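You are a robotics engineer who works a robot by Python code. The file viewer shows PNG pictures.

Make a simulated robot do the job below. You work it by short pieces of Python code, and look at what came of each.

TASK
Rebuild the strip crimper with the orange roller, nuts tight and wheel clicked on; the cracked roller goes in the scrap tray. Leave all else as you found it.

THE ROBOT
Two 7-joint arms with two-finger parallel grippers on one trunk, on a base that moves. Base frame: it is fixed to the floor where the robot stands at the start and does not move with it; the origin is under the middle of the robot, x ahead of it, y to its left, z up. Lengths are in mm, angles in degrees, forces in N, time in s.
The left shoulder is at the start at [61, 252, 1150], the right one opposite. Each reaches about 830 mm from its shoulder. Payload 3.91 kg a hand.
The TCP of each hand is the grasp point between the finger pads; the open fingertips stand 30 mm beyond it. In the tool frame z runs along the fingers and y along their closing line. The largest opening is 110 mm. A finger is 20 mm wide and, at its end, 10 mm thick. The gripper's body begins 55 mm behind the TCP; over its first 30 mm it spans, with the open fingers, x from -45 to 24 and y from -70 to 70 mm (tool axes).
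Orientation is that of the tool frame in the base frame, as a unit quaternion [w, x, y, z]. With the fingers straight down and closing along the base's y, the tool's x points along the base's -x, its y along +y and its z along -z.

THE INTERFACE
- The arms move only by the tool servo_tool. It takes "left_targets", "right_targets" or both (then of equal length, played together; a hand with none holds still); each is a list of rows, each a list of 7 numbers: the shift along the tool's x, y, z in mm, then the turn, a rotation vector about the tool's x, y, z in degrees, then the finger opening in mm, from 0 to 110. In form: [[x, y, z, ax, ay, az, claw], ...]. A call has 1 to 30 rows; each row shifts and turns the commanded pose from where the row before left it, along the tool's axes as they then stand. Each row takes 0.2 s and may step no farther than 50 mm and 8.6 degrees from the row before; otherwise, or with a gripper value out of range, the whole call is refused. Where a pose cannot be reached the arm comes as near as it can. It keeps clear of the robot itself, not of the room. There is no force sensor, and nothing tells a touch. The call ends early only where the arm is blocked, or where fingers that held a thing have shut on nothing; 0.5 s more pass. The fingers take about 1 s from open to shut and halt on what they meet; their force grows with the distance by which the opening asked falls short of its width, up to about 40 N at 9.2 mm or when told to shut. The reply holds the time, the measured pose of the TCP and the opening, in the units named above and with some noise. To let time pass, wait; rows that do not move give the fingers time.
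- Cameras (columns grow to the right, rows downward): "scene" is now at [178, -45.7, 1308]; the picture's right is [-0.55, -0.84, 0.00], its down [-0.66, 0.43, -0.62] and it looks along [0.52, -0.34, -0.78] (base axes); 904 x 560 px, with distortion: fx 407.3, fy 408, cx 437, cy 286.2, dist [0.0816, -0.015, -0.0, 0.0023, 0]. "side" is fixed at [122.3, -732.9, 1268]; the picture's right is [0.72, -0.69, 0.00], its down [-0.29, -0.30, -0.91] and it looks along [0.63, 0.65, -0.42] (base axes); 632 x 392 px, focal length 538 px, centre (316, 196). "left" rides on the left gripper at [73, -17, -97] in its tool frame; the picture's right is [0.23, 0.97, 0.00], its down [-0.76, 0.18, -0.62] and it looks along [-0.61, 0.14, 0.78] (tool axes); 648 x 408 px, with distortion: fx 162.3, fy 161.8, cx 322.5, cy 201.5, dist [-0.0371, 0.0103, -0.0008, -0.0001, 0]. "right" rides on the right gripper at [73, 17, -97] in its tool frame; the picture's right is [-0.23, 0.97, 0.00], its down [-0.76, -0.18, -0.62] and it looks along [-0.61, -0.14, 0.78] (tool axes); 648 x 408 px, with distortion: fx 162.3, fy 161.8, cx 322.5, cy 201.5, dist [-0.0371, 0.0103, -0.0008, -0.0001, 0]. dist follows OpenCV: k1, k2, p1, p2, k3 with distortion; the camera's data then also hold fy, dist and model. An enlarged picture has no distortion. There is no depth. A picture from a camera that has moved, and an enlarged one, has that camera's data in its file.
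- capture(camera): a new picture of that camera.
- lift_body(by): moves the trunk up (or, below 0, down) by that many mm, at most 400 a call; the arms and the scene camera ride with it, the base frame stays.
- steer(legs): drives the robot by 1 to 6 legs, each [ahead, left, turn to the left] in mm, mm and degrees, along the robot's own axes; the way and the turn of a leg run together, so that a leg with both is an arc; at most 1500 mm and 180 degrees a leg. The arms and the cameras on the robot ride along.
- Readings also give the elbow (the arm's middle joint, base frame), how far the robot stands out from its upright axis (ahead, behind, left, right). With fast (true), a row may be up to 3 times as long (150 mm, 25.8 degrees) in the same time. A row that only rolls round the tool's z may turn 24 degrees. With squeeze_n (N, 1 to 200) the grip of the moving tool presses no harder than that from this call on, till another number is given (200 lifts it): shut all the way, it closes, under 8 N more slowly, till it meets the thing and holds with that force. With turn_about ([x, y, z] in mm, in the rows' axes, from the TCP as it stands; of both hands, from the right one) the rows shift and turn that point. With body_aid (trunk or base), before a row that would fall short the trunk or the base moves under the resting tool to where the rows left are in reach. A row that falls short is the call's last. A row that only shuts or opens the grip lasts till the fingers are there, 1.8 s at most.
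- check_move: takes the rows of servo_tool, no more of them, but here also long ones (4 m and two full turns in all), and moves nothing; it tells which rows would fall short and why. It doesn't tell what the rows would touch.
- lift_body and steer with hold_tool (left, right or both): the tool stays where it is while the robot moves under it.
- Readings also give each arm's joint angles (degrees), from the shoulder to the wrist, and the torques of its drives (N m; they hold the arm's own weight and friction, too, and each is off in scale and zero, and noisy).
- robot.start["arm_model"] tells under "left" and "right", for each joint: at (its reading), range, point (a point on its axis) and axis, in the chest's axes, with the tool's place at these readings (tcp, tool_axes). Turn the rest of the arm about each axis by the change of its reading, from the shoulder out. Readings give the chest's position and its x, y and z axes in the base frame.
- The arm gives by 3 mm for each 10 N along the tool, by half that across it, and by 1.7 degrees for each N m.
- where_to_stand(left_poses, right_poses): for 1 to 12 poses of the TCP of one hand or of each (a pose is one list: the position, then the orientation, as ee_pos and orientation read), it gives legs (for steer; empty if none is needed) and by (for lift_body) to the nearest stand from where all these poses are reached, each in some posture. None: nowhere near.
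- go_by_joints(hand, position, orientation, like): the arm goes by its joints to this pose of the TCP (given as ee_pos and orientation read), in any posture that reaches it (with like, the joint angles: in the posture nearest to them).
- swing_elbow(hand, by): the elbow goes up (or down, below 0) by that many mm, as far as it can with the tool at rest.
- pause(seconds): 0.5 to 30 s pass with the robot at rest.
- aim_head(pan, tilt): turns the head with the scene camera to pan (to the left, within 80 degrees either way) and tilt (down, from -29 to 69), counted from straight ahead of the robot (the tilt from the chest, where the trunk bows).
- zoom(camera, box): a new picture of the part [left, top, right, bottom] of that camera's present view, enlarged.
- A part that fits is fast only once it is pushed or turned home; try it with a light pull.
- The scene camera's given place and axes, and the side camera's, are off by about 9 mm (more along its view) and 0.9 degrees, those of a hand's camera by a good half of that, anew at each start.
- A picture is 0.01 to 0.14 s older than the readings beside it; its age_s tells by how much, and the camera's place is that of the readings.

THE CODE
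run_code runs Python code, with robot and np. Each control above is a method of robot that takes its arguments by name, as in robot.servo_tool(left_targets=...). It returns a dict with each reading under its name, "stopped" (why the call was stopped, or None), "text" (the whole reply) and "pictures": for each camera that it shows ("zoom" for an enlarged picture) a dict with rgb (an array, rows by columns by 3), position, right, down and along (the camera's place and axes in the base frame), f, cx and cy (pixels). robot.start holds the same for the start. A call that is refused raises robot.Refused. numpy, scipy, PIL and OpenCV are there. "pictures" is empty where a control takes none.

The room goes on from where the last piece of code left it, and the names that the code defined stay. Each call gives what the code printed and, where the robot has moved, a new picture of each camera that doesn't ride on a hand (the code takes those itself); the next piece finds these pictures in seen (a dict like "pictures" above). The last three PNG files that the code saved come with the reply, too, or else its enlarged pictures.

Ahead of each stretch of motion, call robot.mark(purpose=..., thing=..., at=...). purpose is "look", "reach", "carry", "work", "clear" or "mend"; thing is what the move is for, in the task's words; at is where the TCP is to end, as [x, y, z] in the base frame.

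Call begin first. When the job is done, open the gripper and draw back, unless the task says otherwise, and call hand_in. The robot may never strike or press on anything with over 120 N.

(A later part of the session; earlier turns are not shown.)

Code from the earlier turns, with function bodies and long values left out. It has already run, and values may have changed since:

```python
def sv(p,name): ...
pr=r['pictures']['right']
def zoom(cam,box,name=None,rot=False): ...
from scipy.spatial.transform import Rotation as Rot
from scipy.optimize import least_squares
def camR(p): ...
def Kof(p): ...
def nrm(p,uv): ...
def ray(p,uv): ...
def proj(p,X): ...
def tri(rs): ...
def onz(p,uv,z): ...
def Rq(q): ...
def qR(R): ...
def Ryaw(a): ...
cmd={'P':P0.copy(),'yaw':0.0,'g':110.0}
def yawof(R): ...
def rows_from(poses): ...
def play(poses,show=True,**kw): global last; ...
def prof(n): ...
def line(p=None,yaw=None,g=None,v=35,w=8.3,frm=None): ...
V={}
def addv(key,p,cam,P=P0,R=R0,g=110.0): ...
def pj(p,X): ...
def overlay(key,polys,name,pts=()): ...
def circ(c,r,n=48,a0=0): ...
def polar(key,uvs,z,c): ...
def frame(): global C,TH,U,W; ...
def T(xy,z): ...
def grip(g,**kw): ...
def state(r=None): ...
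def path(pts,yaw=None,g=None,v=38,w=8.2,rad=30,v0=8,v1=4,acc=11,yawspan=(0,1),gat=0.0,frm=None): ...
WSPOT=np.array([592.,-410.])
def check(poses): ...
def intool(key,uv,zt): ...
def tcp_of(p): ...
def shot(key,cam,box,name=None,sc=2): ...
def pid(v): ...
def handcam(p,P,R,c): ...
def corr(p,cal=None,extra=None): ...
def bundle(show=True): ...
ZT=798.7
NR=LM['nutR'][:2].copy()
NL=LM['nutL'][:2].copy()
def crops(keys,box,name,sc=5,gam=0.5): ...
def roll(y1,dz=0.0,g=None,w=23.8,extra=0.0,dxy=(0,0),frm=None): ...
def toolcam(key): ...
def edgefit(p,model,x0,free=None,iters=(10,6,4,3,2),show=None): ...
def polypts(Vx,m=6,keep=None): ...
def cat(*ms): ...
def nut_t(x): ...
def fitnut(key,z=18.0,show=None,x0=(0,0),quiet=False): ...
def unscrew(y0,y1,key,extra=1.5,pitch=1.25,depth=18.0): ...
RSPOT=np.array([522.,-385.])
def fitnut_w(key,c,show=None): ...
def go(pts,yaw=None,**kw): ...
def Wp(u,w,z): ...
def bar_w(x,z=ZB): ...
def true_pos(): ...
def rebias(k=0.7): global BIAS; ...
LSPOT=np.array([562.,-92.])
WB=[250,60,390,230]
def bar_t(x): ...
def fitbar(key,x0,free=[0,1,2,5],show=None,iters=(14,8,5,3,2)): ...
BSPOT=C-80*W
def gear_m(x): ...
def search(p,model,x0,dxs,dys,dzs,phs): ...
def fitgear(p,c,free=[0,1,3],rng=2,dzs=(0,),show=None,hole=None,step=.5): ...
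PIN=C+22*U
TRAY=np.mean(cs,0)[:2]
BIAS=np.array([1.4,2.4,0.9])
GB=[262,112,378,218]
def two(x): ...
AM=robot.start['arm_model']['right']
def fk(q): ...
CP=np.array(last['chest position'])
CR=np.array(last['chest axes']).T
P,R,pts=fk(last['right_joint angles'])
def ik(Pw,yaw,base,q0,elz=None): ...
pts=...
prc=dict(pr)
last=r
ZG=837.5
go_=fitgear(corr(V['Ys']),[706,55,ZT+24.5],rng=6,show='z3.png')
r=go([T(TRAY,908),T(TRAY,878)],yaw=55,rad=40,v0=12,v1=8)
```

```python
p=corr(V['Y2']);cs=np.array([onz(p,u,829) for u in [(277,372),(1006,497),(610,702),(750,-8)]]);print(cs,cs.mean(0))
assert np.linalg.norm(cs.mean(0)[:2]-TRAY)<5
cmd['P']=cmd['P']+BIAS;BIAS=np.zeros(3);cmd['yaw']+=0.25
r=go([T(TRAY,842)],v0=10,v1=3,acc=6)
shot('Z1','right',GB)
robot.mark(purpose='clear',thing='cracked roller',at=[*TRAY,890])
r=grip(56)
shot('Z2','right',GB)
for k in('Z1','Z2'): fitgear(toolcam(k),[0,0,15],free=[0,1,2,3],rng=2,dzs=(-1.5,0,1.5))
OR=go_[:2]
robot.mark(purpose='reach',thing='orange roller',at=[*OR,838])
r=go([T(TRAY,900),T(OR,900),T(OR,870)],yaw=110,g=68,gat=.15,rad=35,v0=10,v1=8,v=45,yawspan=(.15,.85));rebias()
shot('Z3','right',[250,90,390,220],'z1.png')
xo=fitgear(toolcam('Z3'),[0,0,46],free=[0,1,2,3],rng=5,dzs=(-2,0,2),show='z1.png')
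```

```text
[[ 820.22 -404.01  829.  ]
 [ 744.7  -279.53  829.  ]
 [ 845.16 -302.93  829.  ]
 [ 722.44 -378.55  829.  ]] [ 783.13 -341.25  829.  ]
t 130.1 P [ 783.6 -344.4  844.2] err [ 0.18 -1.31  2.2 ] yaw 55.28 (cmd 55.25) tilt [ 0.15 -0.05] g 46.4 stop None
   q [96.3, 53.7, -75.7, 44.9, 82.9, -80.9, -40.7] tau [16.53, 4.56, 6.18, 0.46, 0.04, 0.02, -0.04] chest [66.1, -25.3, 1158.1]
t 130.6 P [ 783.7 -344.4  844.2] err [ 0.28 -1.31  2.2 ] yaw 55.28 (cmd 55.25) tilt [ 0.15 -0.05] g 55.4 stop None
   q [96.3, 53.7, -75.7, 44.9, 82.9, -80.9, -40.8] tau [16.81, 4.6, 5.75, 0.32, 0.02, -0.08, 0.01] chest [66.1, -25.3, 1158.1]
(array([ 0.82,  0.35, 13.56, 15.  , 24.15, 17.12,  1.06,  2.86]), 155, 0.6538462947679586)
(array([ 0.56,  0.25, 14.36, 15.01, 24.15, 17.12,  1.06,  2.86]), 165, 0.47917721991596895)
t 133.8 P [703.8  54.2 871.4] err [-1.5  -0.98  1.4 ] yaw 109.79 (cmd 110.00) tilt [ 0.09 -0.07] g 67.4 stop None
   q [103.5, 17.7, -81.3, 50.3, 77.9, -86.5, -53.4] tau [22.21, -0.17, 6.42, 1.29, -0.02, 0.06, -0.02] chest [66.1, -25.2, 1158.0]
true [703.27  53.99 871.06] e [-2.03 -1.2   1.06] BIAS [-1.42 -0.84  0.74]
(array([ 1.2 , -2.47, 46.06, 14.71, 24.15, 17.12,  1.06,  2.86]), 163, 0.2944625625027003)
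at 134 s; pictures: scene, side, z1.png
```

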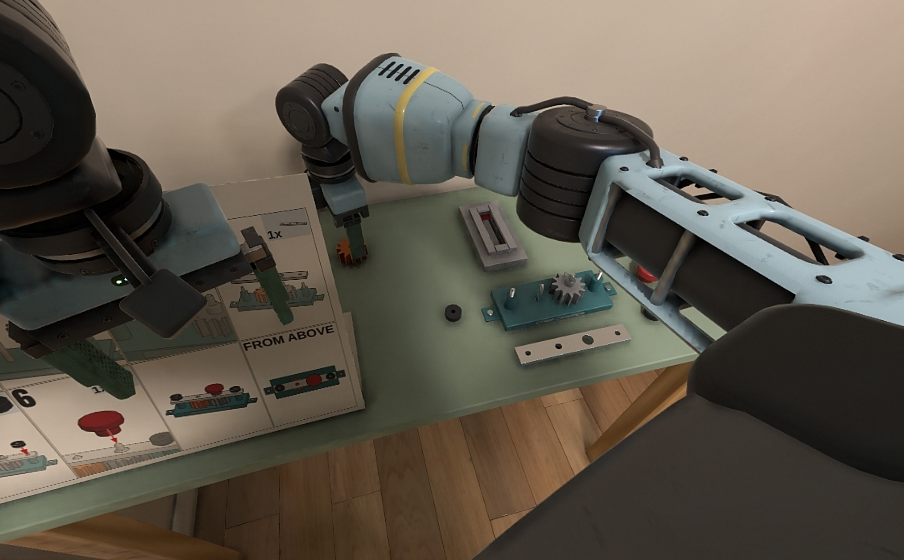

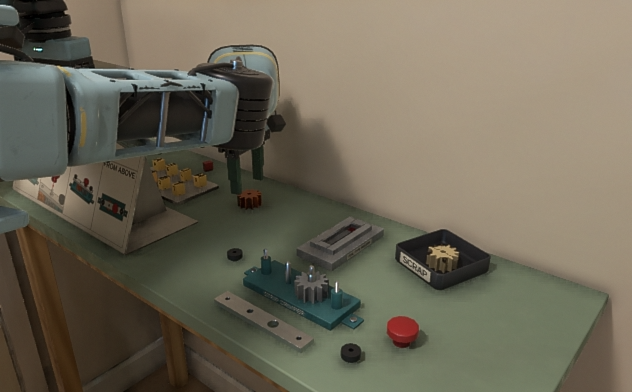

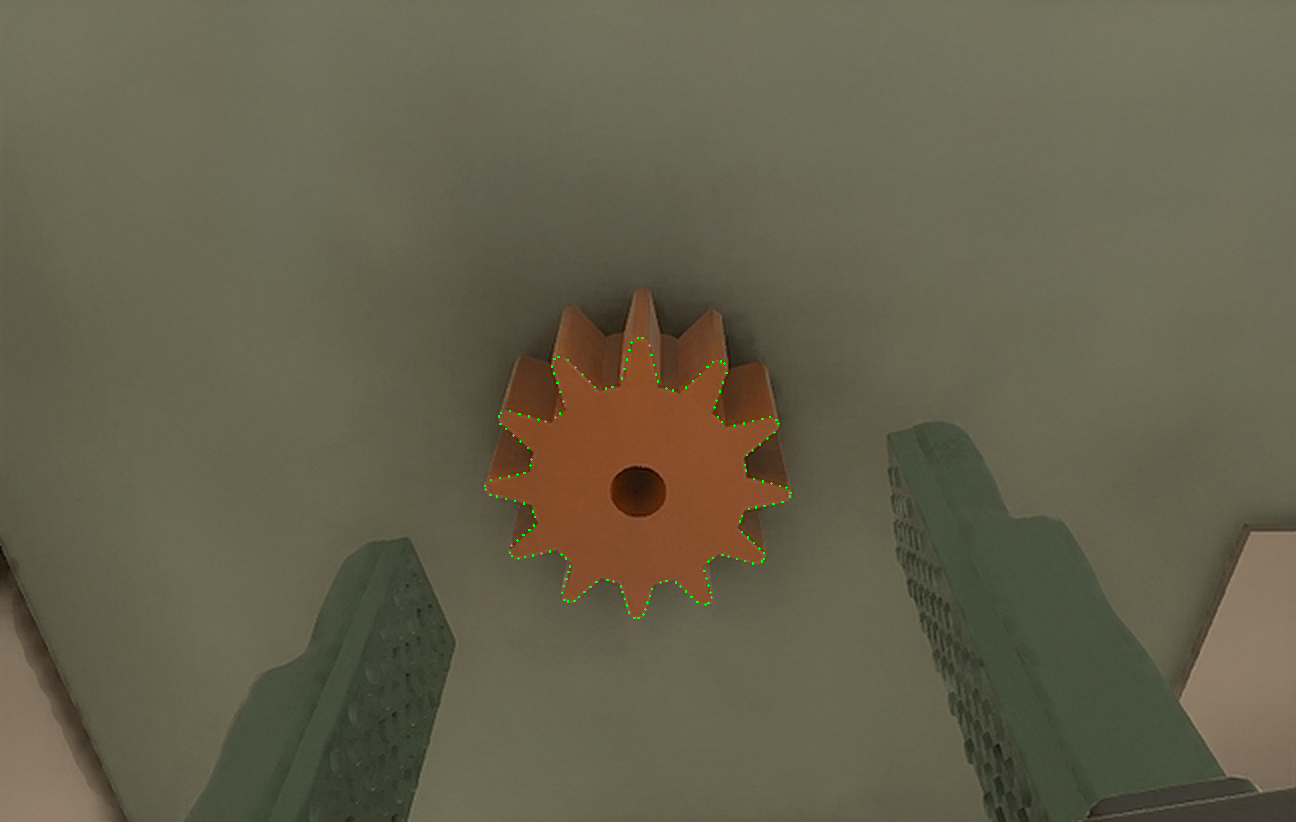

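```python
GP=[24.35,17.26,1.07,2.88];ZG=837.3
pp=cmd['P']+Ryaw(cmd['yaw'])@[0.6,-2.7,32.5]
r=go([pp],yaw=110.3,g=62,v0=10,v1=5,acc=7)
r=grip(0)
shot('a1','right',GB);xo=fitgear(toolcam('a1'),[0,0,15],free=[0,1,2,3,8],rng=2.5,dzs=(-1.5,0,1.5),show='z1.png',hole=4.4)
robot.mark(purpose='carry',thing='orange roller',at=[*PIN,852])
r=go([cmd['P']+[0,0,72],T([640,-170],912)],rad=45,v0=10,v1=12,v=42);rebias()
shot('a2','right',GB);xo=fitgear(toolcam('a2'),[0,0,15],free=[0,1,2,3,8],rng=2.5,dzs=(-1.5,0,1.5),show='z2.png',hole=4.4)
xt=fitgear(toolcam('X3'),[0,0,15],free=[0,1,2,3,8],rng=2.5,dzs=(-1.5,0,1.5),hole=4.4)
```

```text
t 134.9 P [706.8  57.  838.5] err [-1.24  1.46  1.  ] yaw 110.11 (cmd 110.30) tilt [ 0. -0.] g 62.7 stop None
   q [101.0, 14.9, -81.4, 44.4, 76.7, -83.3, -56.9] tau [22.49, 0.28, 5.76, 1.52, -0.13, 0.06, 0.05] chest [66.2, -25.3, 1158.0]
t 136.0 P [707.2  57.  838.6] err [-0.84  1.46  1.1 ] yaw 110.11 (cmd 110.30) tilt [ 0. -0.] g 46.5 stop None
   q [101.0, 14.9, -81.3, 44.2, 76.7, -83.3, -57.0] tau [22.01, 0.43, 5.75, 1.2, -0.07, -0.03, -0.04] chest [66.2, -25.2, 1158.0]
(array([ 0.65,  0.08, 15.68, 15.64, 24.35, 17.26,  1.07,  2.88,  4.42]), 187, 0.767640745652081)
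t 138.4 P [ 640.2 -169.5  911.5] err [-1.22 -0.34  0.24] yaw 110.11 (cmd 110.30) tilt [0.07 0.09] g 46.5 stop None
   q [101.2, 60.8, -79.0, 98.8, 82.8, -89.4, -48.7] tau [15.02, 2.03, 8.71, 0.47, 0.01, -0.06, -0.05] chest [66.1, -25.3, 1157.8]
true [ 639.62 -169.98  911.52] e [-1.79 -0.82  0.26] BIAS [-1.68 -0.83  0.4 ]
(array([ 0.79,  0.14, 15.27, 15.59, 24.35, 17.26,  1.07,  2.88,  4.44]), 185, 0.5930268967470987)
(array([ 0.07,  0.19, 14.52, 15.15, 24.35, 17.26,  1.07,  2.88,  4.47]), 180, 0.6453632364803465)
at 138 s; pictures: scene, side, z1.png, z2.png
```

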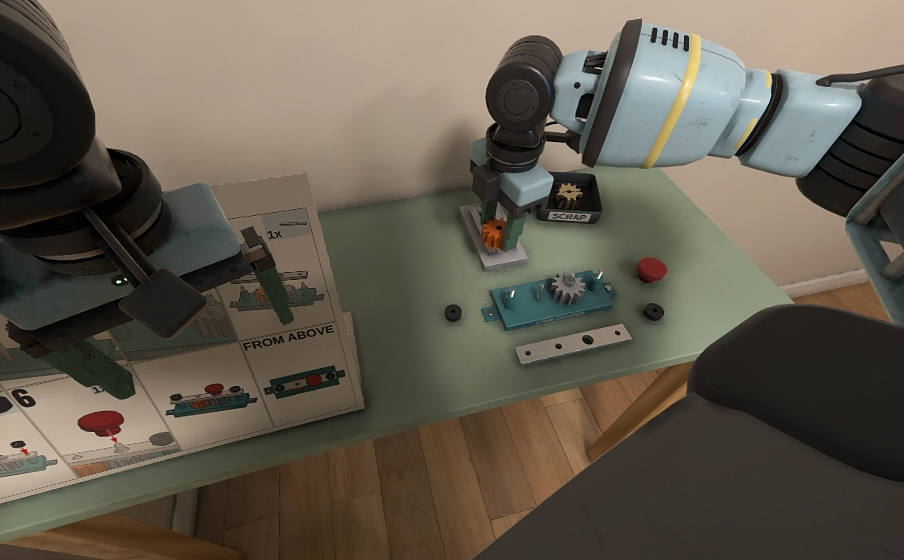

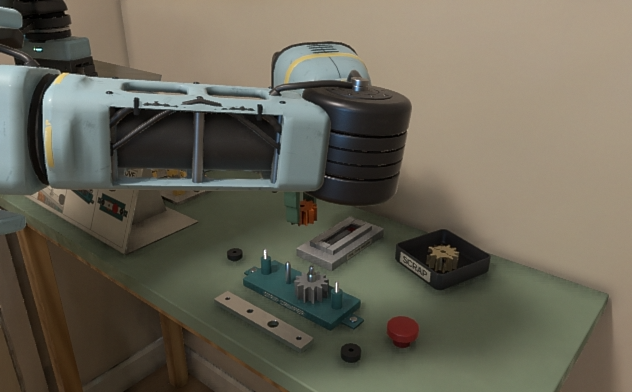

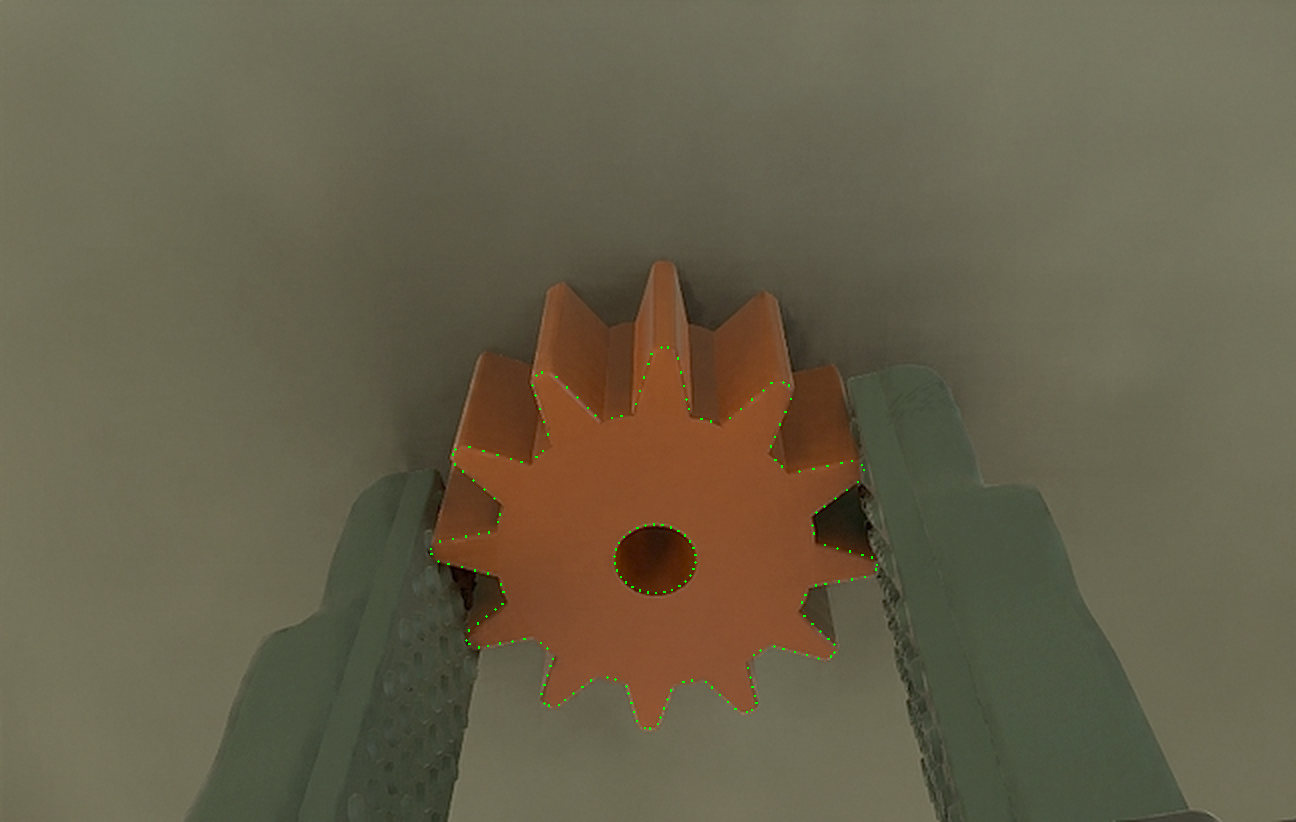

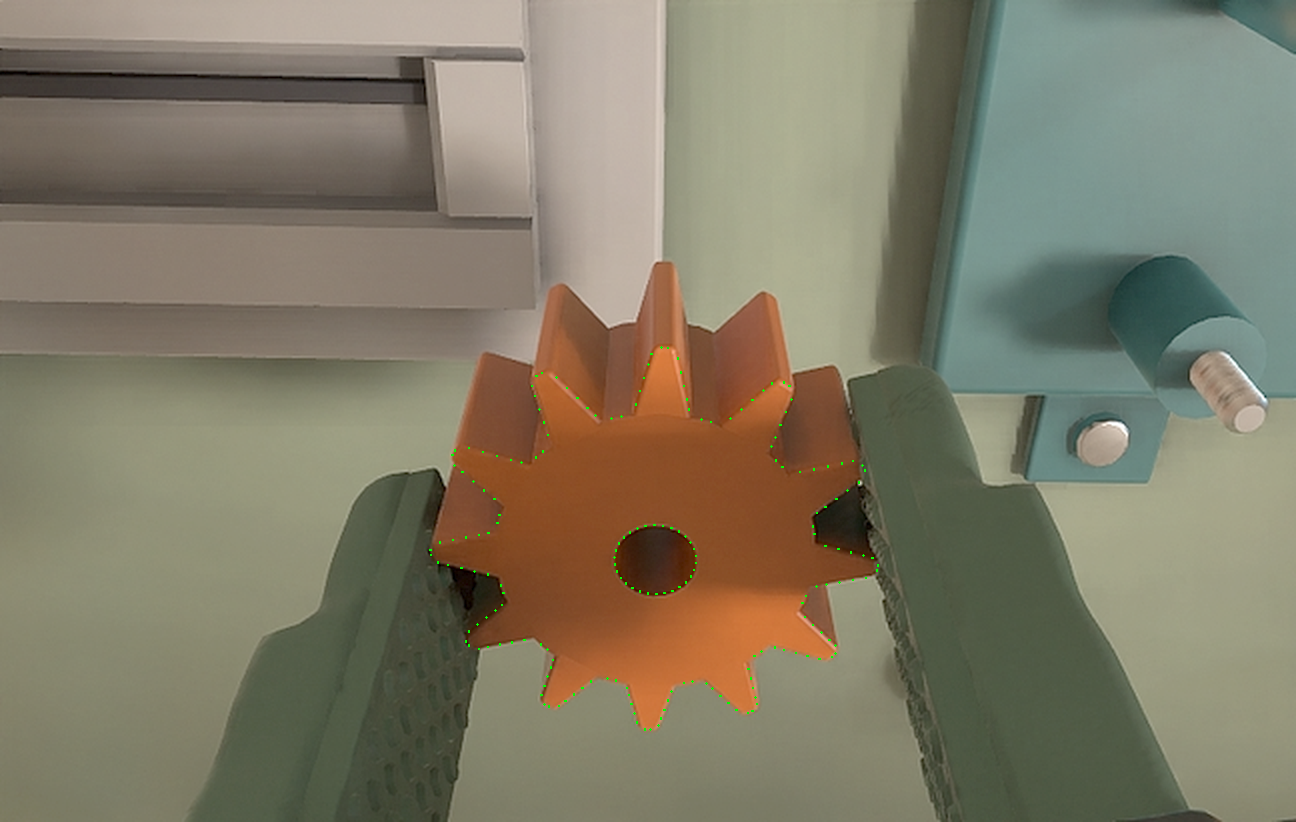

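```python
yw=111.8
tp=np.array([*PIN,0])-Ryaw(yw)@[xo[0],xo[1],0]
r=go([T(tp,908),T(tp,894)],yaw=yw,rad=20,v0=15,v1=3,acc=8);rebias()
shot('b1','right',[245,70,395,220],'z1.png')
shot('bs','scene',[480,225,620,340],'z2.png',sc=1.5)
shot('bd','side',[238,215,348,315],'z3.png')
gg=fitgear(toolcam('b1'),[43,12,57],free=[0,1,2,3],rng=3,dzs=(-1.5,0,1.5),show='z1.png')
```

```text
t 140.3 P [ 565.  -220.   893.8] err [-0.74  0.36  0.2 ] yaw 111.60 (cmd 111.80) tilt [-0.09  0.06] g 46.5 stop None
   q [95.3, 74.8, -78.6, 117.3, 81.7, -85.1, -45.1] tau [10.48, 4.35, 8.09, 0.73, -0.12, 0.04, -0.01] chest [66.2, -25.2, 1157.8]
true [ 565.24 -220.68  893.54] e [-0.5  -0.33 -0.06] BIAS [-0.85 -0.48  0.08]
(array([44.15, 12.5 , 56.96,  0.44, 24.35, 17.26,  1.07,  2.88]), 167, 0.27177397104884793)
at 140 s; pictures: scene, side, z2.png, z3.png, z1.png
```

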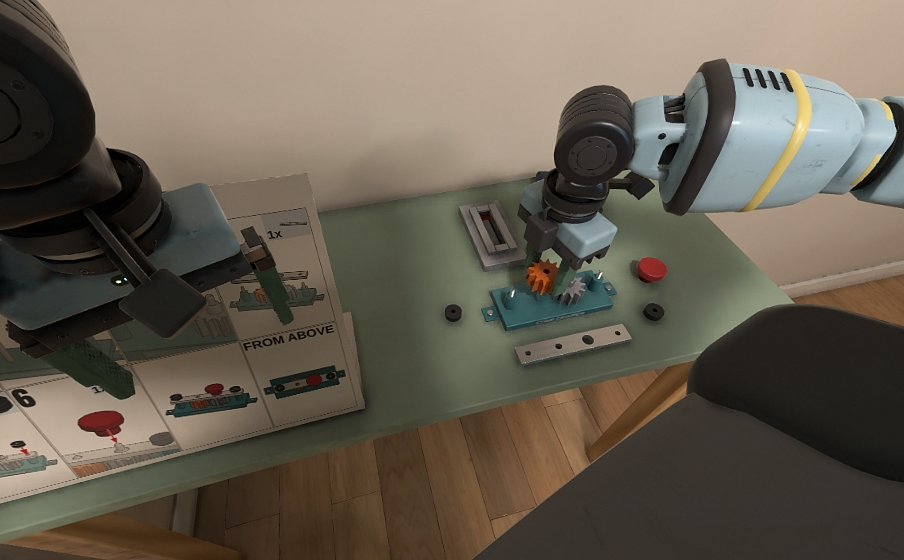

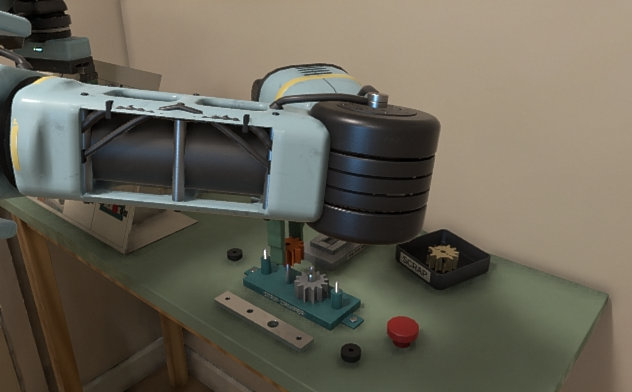

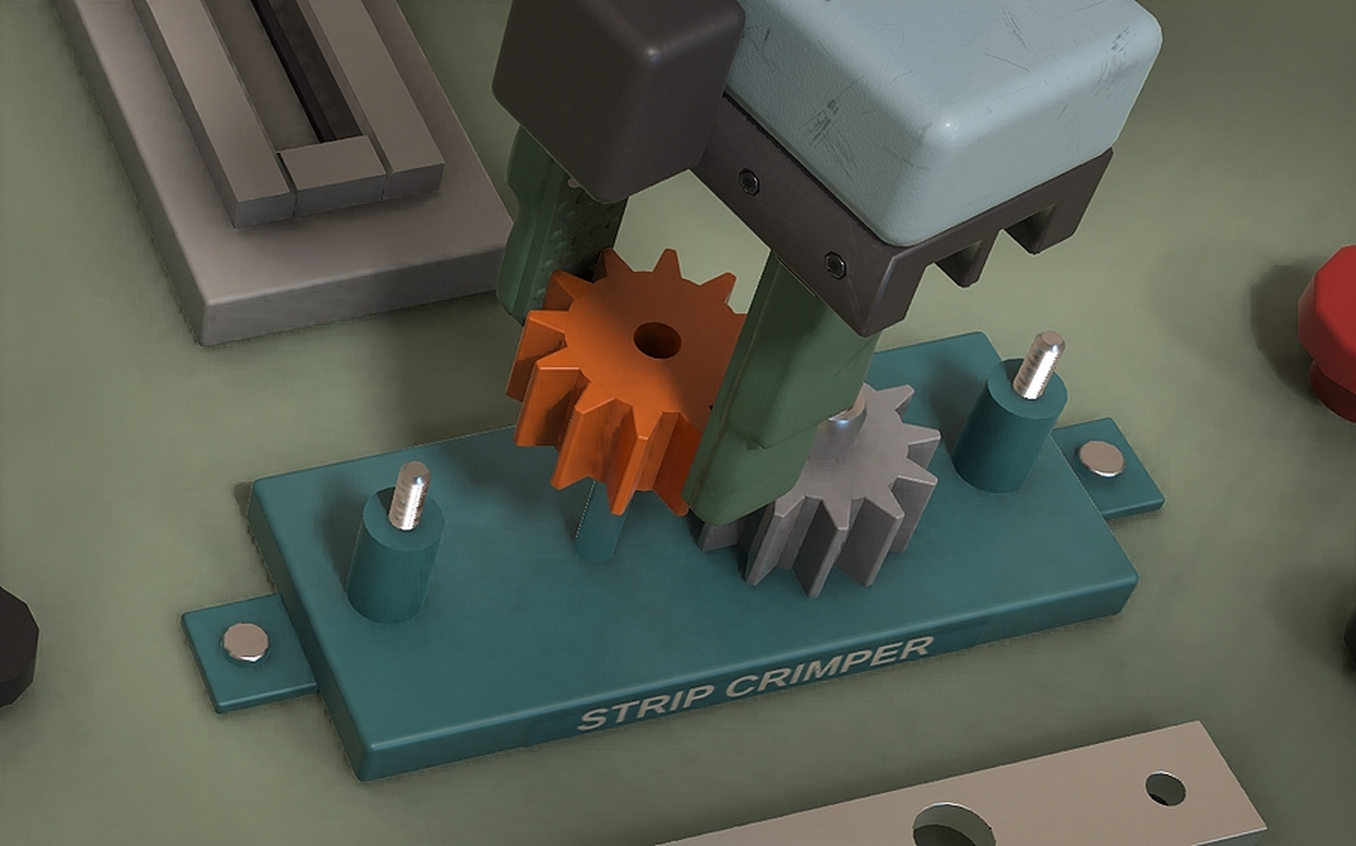

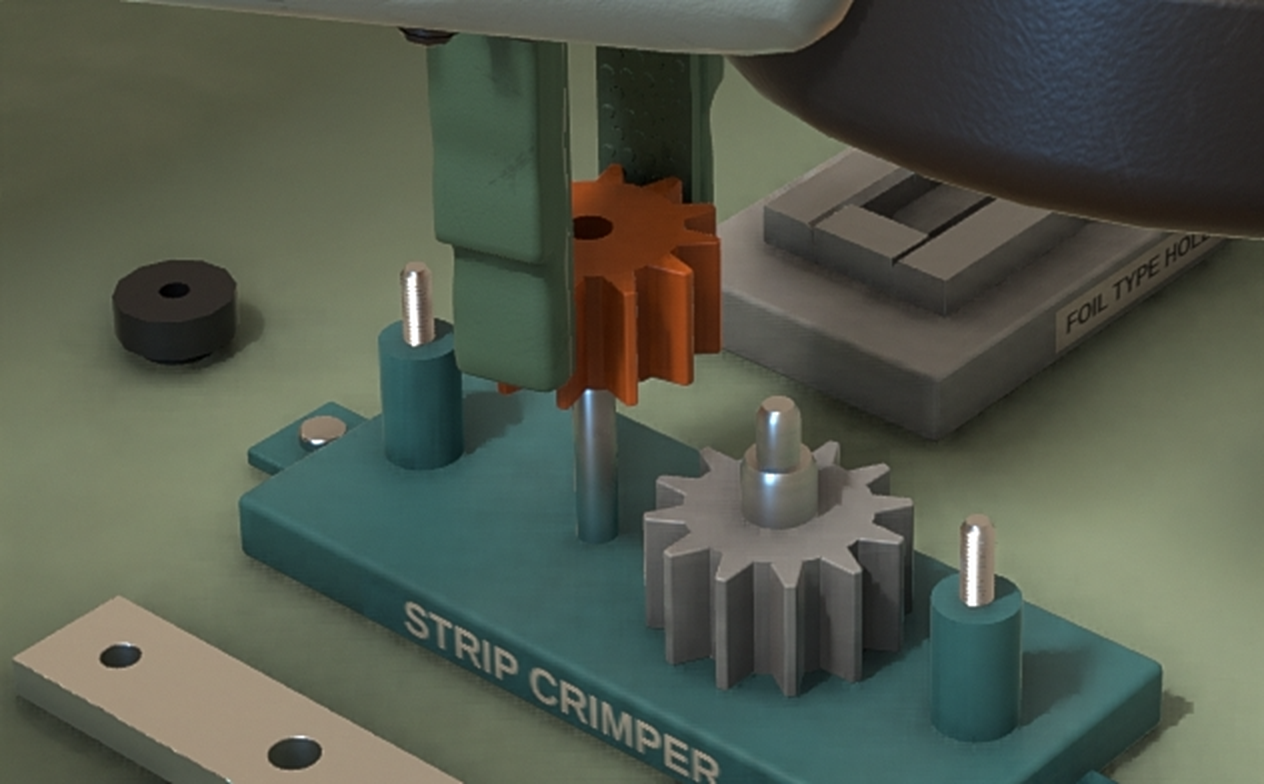

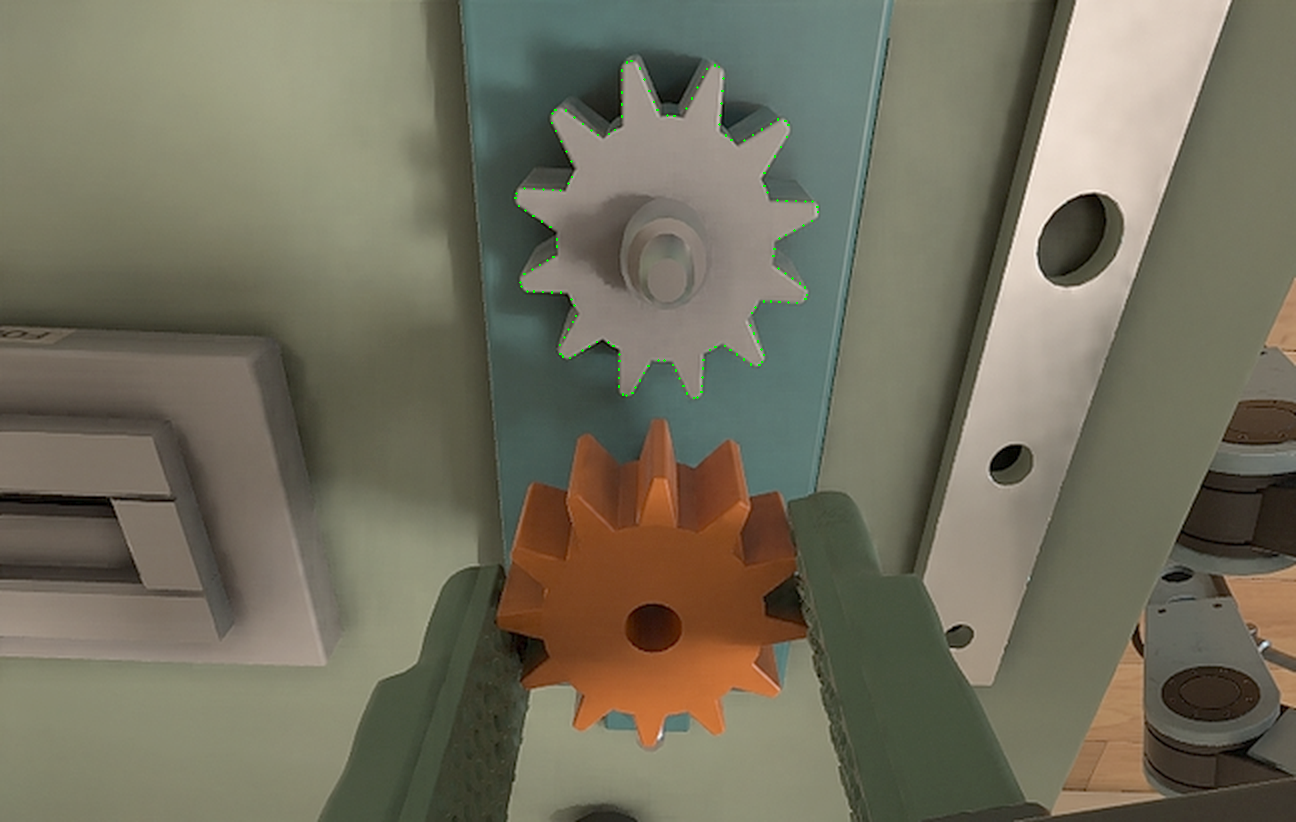

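```python
pp=cmd['P']+Ryaw(cmd['yaw'])@[0.3,1.2,1.5]
r=play([(pp,cmd['yaw'],0)]+[(pp-[0,0,d],cmd['yaw'],0) for d in(2.5,5,7.5,10,12.5)]);rebias()
shot('b2','right',[245,70,395,220],'z1.png')
gg=fitgear(toolcam('b2'),[43.5,11.5,43],free=[0,1,2,3],rng=2,dzs=(-1.5,0,1.5))
xo2=fitgear(toolcam('b2'),[.8,0,15],free=[0,1,2,3],rng=1,dzs=(-1.5,0,1.5))
shot('bd2','side',[238,215,348,315],'z3.png')
```

```text
t 141.9 P [ 563.4 -221.5  880.7] err [-1.34 -0.42  1.1 ] yaw 111.60 (cmd 111.80) tilt [-0.09  0.06] g 46.5 stop None
   q [93.7, 74.6, -79.3, 117.0, 80.2, -83.3, -45.0] tau [10.38, 4.02, 8.13, 0.74, -0.13, 0.06, 0.06] chest [66.2, -25.2, 1157.8]
true [ 563.49 -221.99  880.14] e [-1.25 -0.91  0.54] BIAS [-1.13 -0.78  0.41]
(array([44.02, 11.18, 43.01,  0.51, 24.35, 17.26,  1.07,  2.88]), 166, 0.2816057738677276)
(array([ 0.84,  0.23, 15.17, 15.58, 24.35, 17.26,  1.07,  2.88]), 157, 0.7326153279953033)
at 142 s; pictures: scene, side, z1.png, z3.png
```

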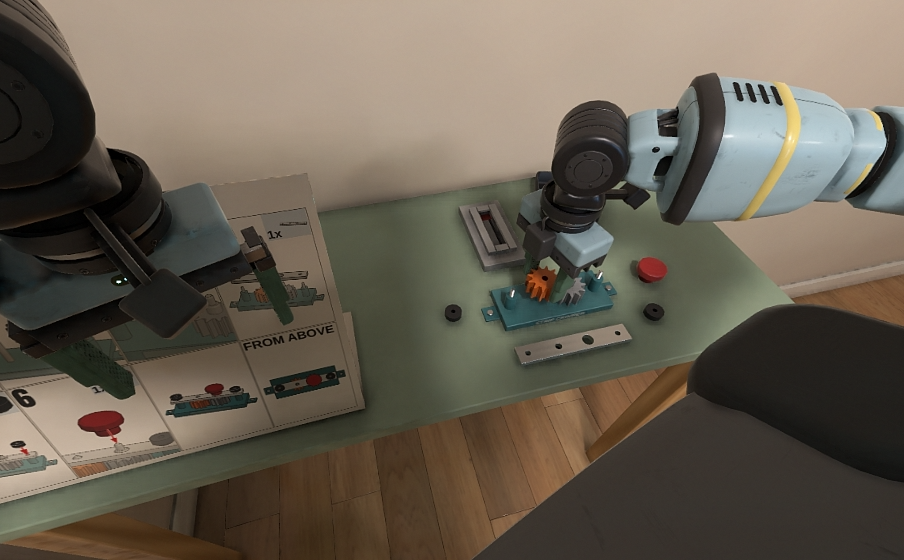

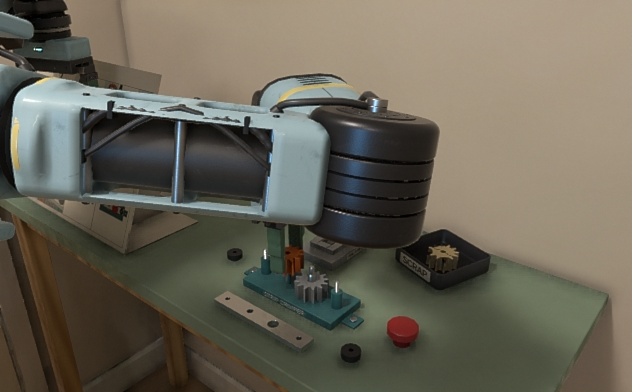

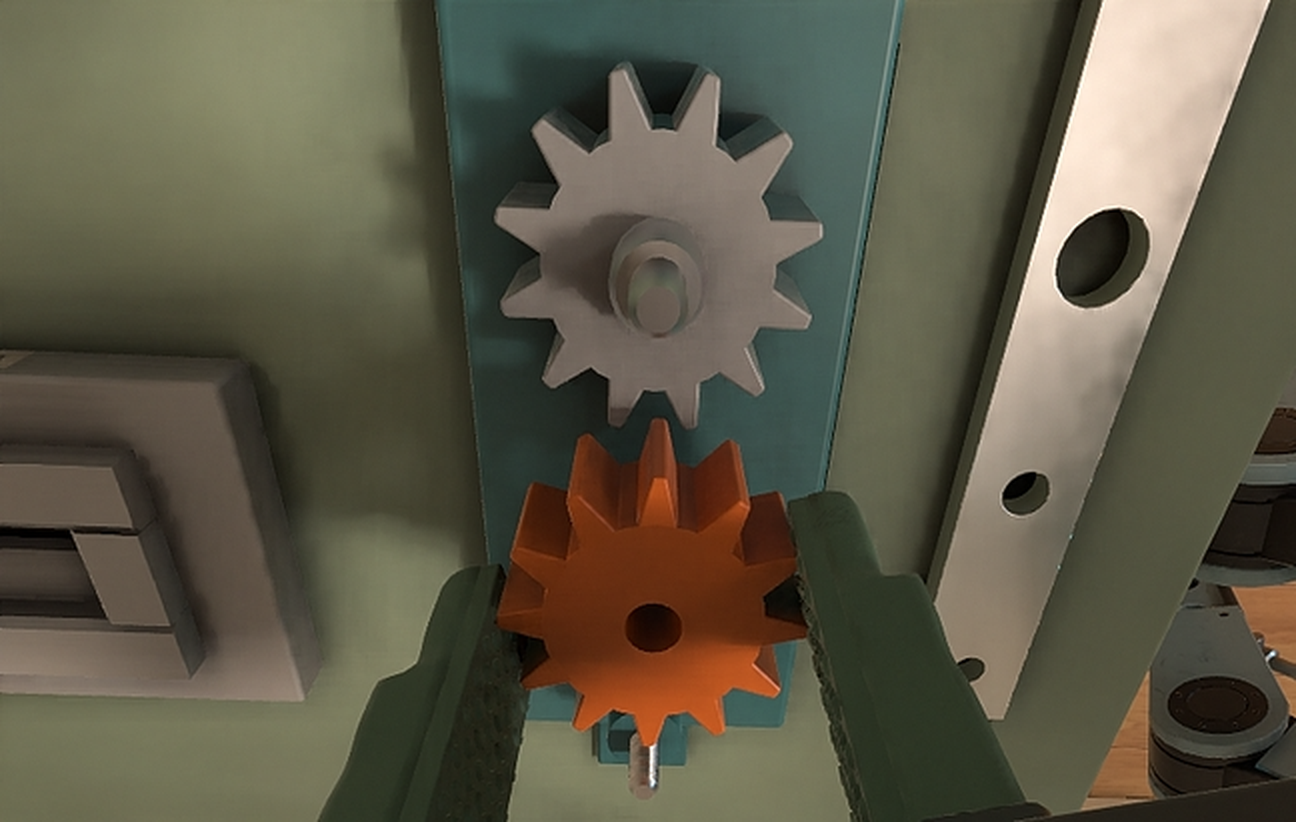

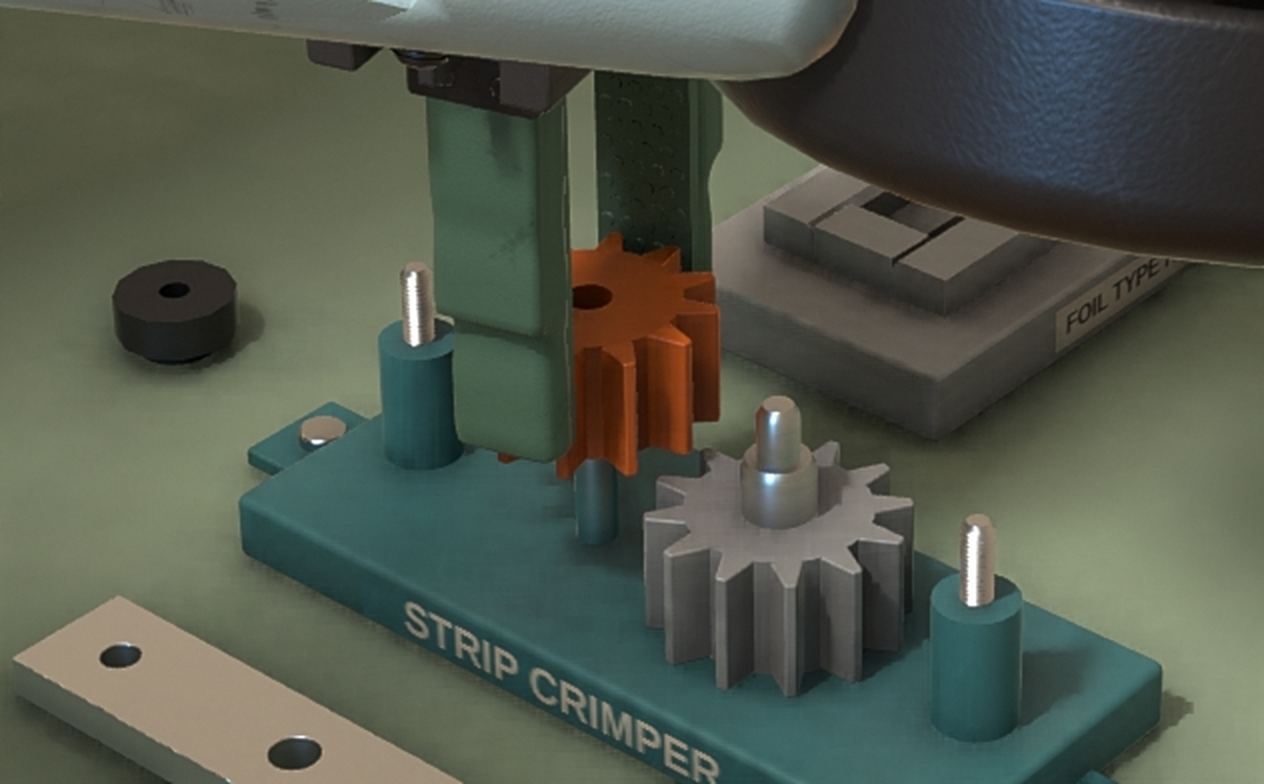

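```python
r=go([cmd['P']+[0,0,-29]],v0=3,v1=2.5,acc=1.5,v=6);rebias()
shot('b3','right',GB,'z1.png')
gg=fitgear(toolcam('b3'),[43.5,11.5,15],free=[0,1,2,3],rng=2,dzs=(-1.5,0,1.5))
xo2=fitgear(toolcam('b3'),[.8,0,15],free=[0,1,2,3],rng=1,dzs=(-1.5,0,1.5))
shot('bd3','side',[238,215,348,315],'z3.png')
print('bar');check([(T(PIN,905),96,60),(T(BSPOT,905),96,40),(T(BSPOT,830),96,40),(T(BSPOT,905),96,40),(T(C,905),96,40),(T(C,870),96,40)])
for y0,y1 in((200,-130),(210,-120),(220,-110)):
    print('NR',y0,y1);check([(T(C,905),96,40),(T(RSPOT,905),150,40),(T(RSPOT,830),150,40),(T(RSPOT,905),170,40),(T(NR,905),y0,40),(T(NR,880),y0,40)]+[(T(NR,880),y,40) for y in np.linspace(y0,y1,11)[1:]]+[(T(WSPOT,905),0,40),(T(WSPOT,836),0,40)])
for y0,y1 in((220,-110),(235,-95)):
    print('NL',y0,y1);check([(T(C,905),96,40),(T(LSPOT,905),150,40),(T(LSPOT,830),150,40),(T(LSPOT,905),170,40),(T(NL,905),y0,40),(T(NL,880),y0,40)]+[(T(NL,880),y,40) for y in np.linspace(y0,y1,11)[1:]])
```

```text
t 143.4 P [ 564.6 -220.   852.2] err [-0.14  1.08  1.6 ] yaw 111.60 (cmd 111.80) tilt [ 0. -0.] g 46.5 stop None
   q [90.7, 73.6, -80.6, 115.4, 77.4, -80.0, -45.1] tau [9.54, 4.33, 6.9, 1.41, 0.1, -0.06, 0.01] chest [66.0, -25.1, 1157.8]
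true [ 564.37 -220.46  852.23] e [-0.36  0.62  1.64] BIAS [-0.59  0.2   1.27]
(array([43.77, 11.88, 15.5 ,  0.54, 24.35, 17.26,  1.07,  2.88]), 112, 0.479137819370671)
(array([ 0.81,  0.16, 15.29, 15.56, 24.35, 17.26,  1.07,  2.88]), 154, 0.6615069217953733)
bar
every row is in reach
NR 200 -130
every row is in reach
NR 210 -120
every row is in reach
NR 220 -110
every row is in reach
NL 220 -110
every row is in reach
NL 235 -95
every row is in reach
at 143 s; pictures: scene, side, z1.png, z3.png
```

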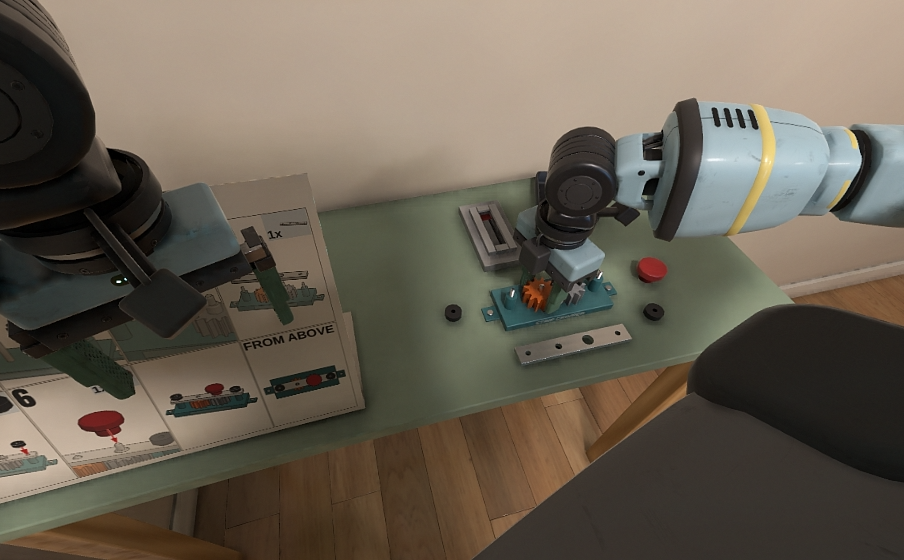

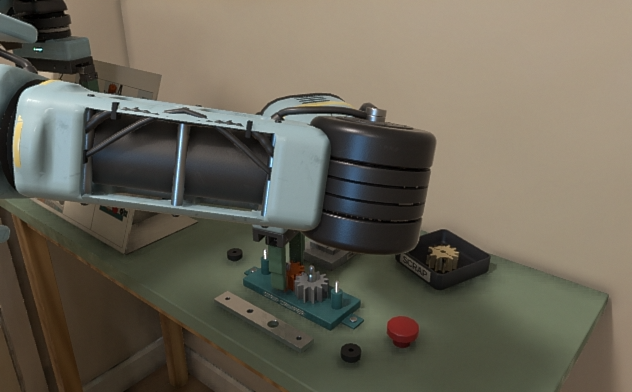

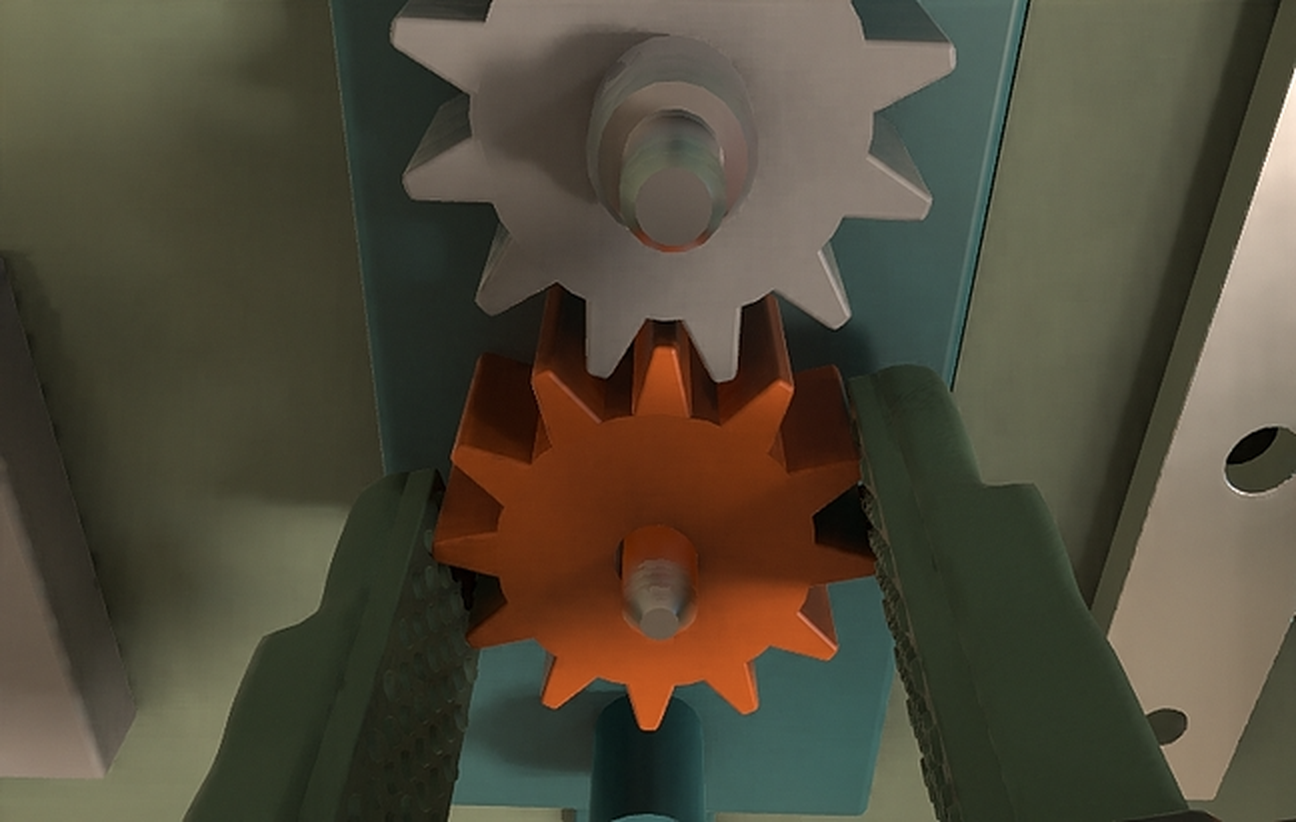

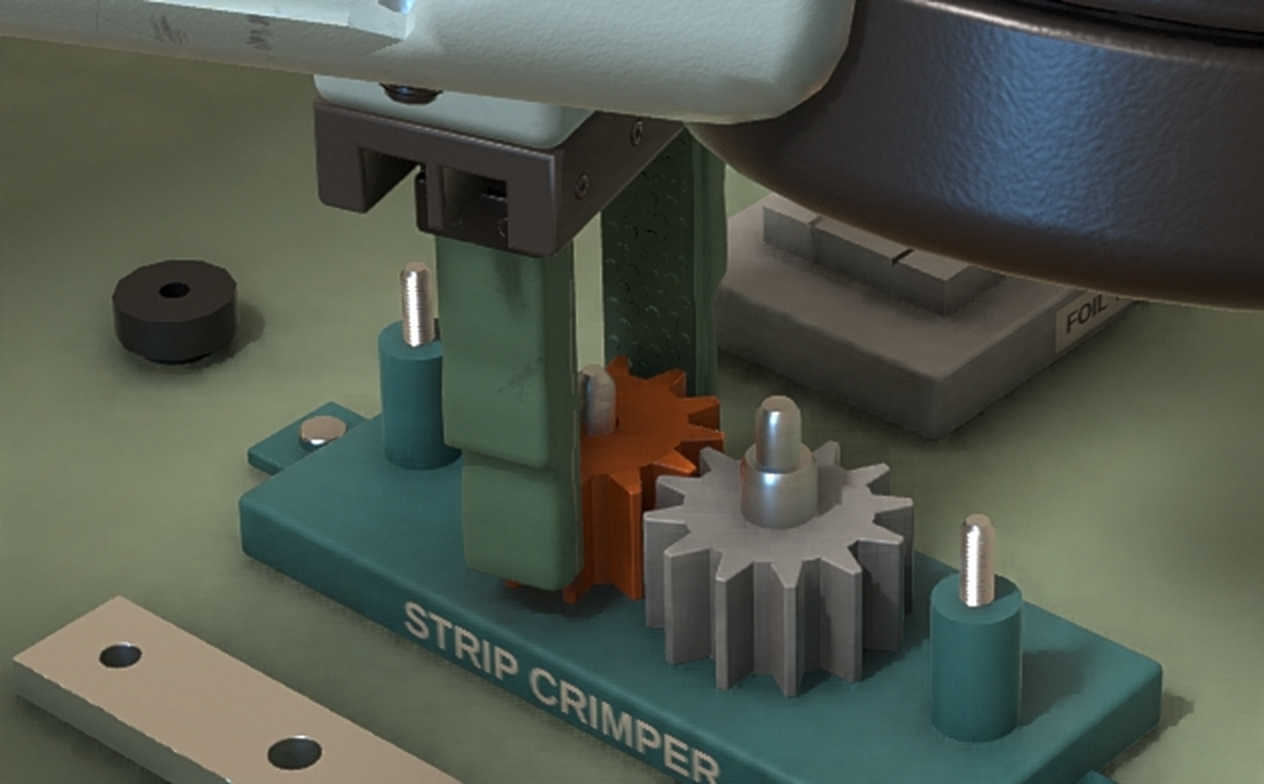

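```python
robot.mark(purpose='clear',thing='orange roller',at=[*PIN,898])
r=grip(60)
BIAS=np.array([-0.7,-0.3,0.5])
BC=np.array([488.4,-251.2])
robot.mark(purpose='reach',thing='top bar',at=[*BC,830])
r=go([T(PIN,899),T(BC,899),T(BC,834)],yaw=96.1,g=40,gat=.4,rad=28,v0=10,v1=5,yawspan=(.2,.75));rebias()
shot('c1','right',WB);xb=fitbar('c1',[0,0,28,0,0,0],iters=(22,14,8,5,3,2),show='z1.png')
shot('cs','scene',[480,225,650,380],'z2.png',sc=1.5)
```

```text
t 144.0 P [ 564.7 -221.5  850.4] err [-0.04 -0.42 -0.2 ] yaw 111.51 (cmd 111.80) tilt [ 0.03 -0.16] g 60.6 stop None
   q [90.5, 73.5, -80.7, 115.4, 77.2, -79.8, -45.0] tau [10.69, 5.67, 8.02, 1.32, -0.04, 0.04, -0.02] chest [66.2, -25.2, 1157.8]
t 146.1 P [ 489.  -249.8  834.4] err [-0.1  1.1  0.9] yaw 96.16 (cmd 96.10) tilt [0.15 0.17] g 40.5 stop None
   q [86.0, 83.3, -84.5, 129.8, 71.7, -74.0, -23.1] tau [7.36, 5.94, 6.49, 1.35, -0.08, 0.06, -0.06] chest [66.4, -25.2, 1157.4]
true [ 488.62 -250.54  834.39] e [-0.48  0.36  0.89] BIAS [-0.54  0.16  0.77]
c1 [ 1.06  1.71 27.27  0.    0.   -0.02] (223, 0.2649487139401666)
at 146 s; pictures: scene, side, z1.png, z2.png
```

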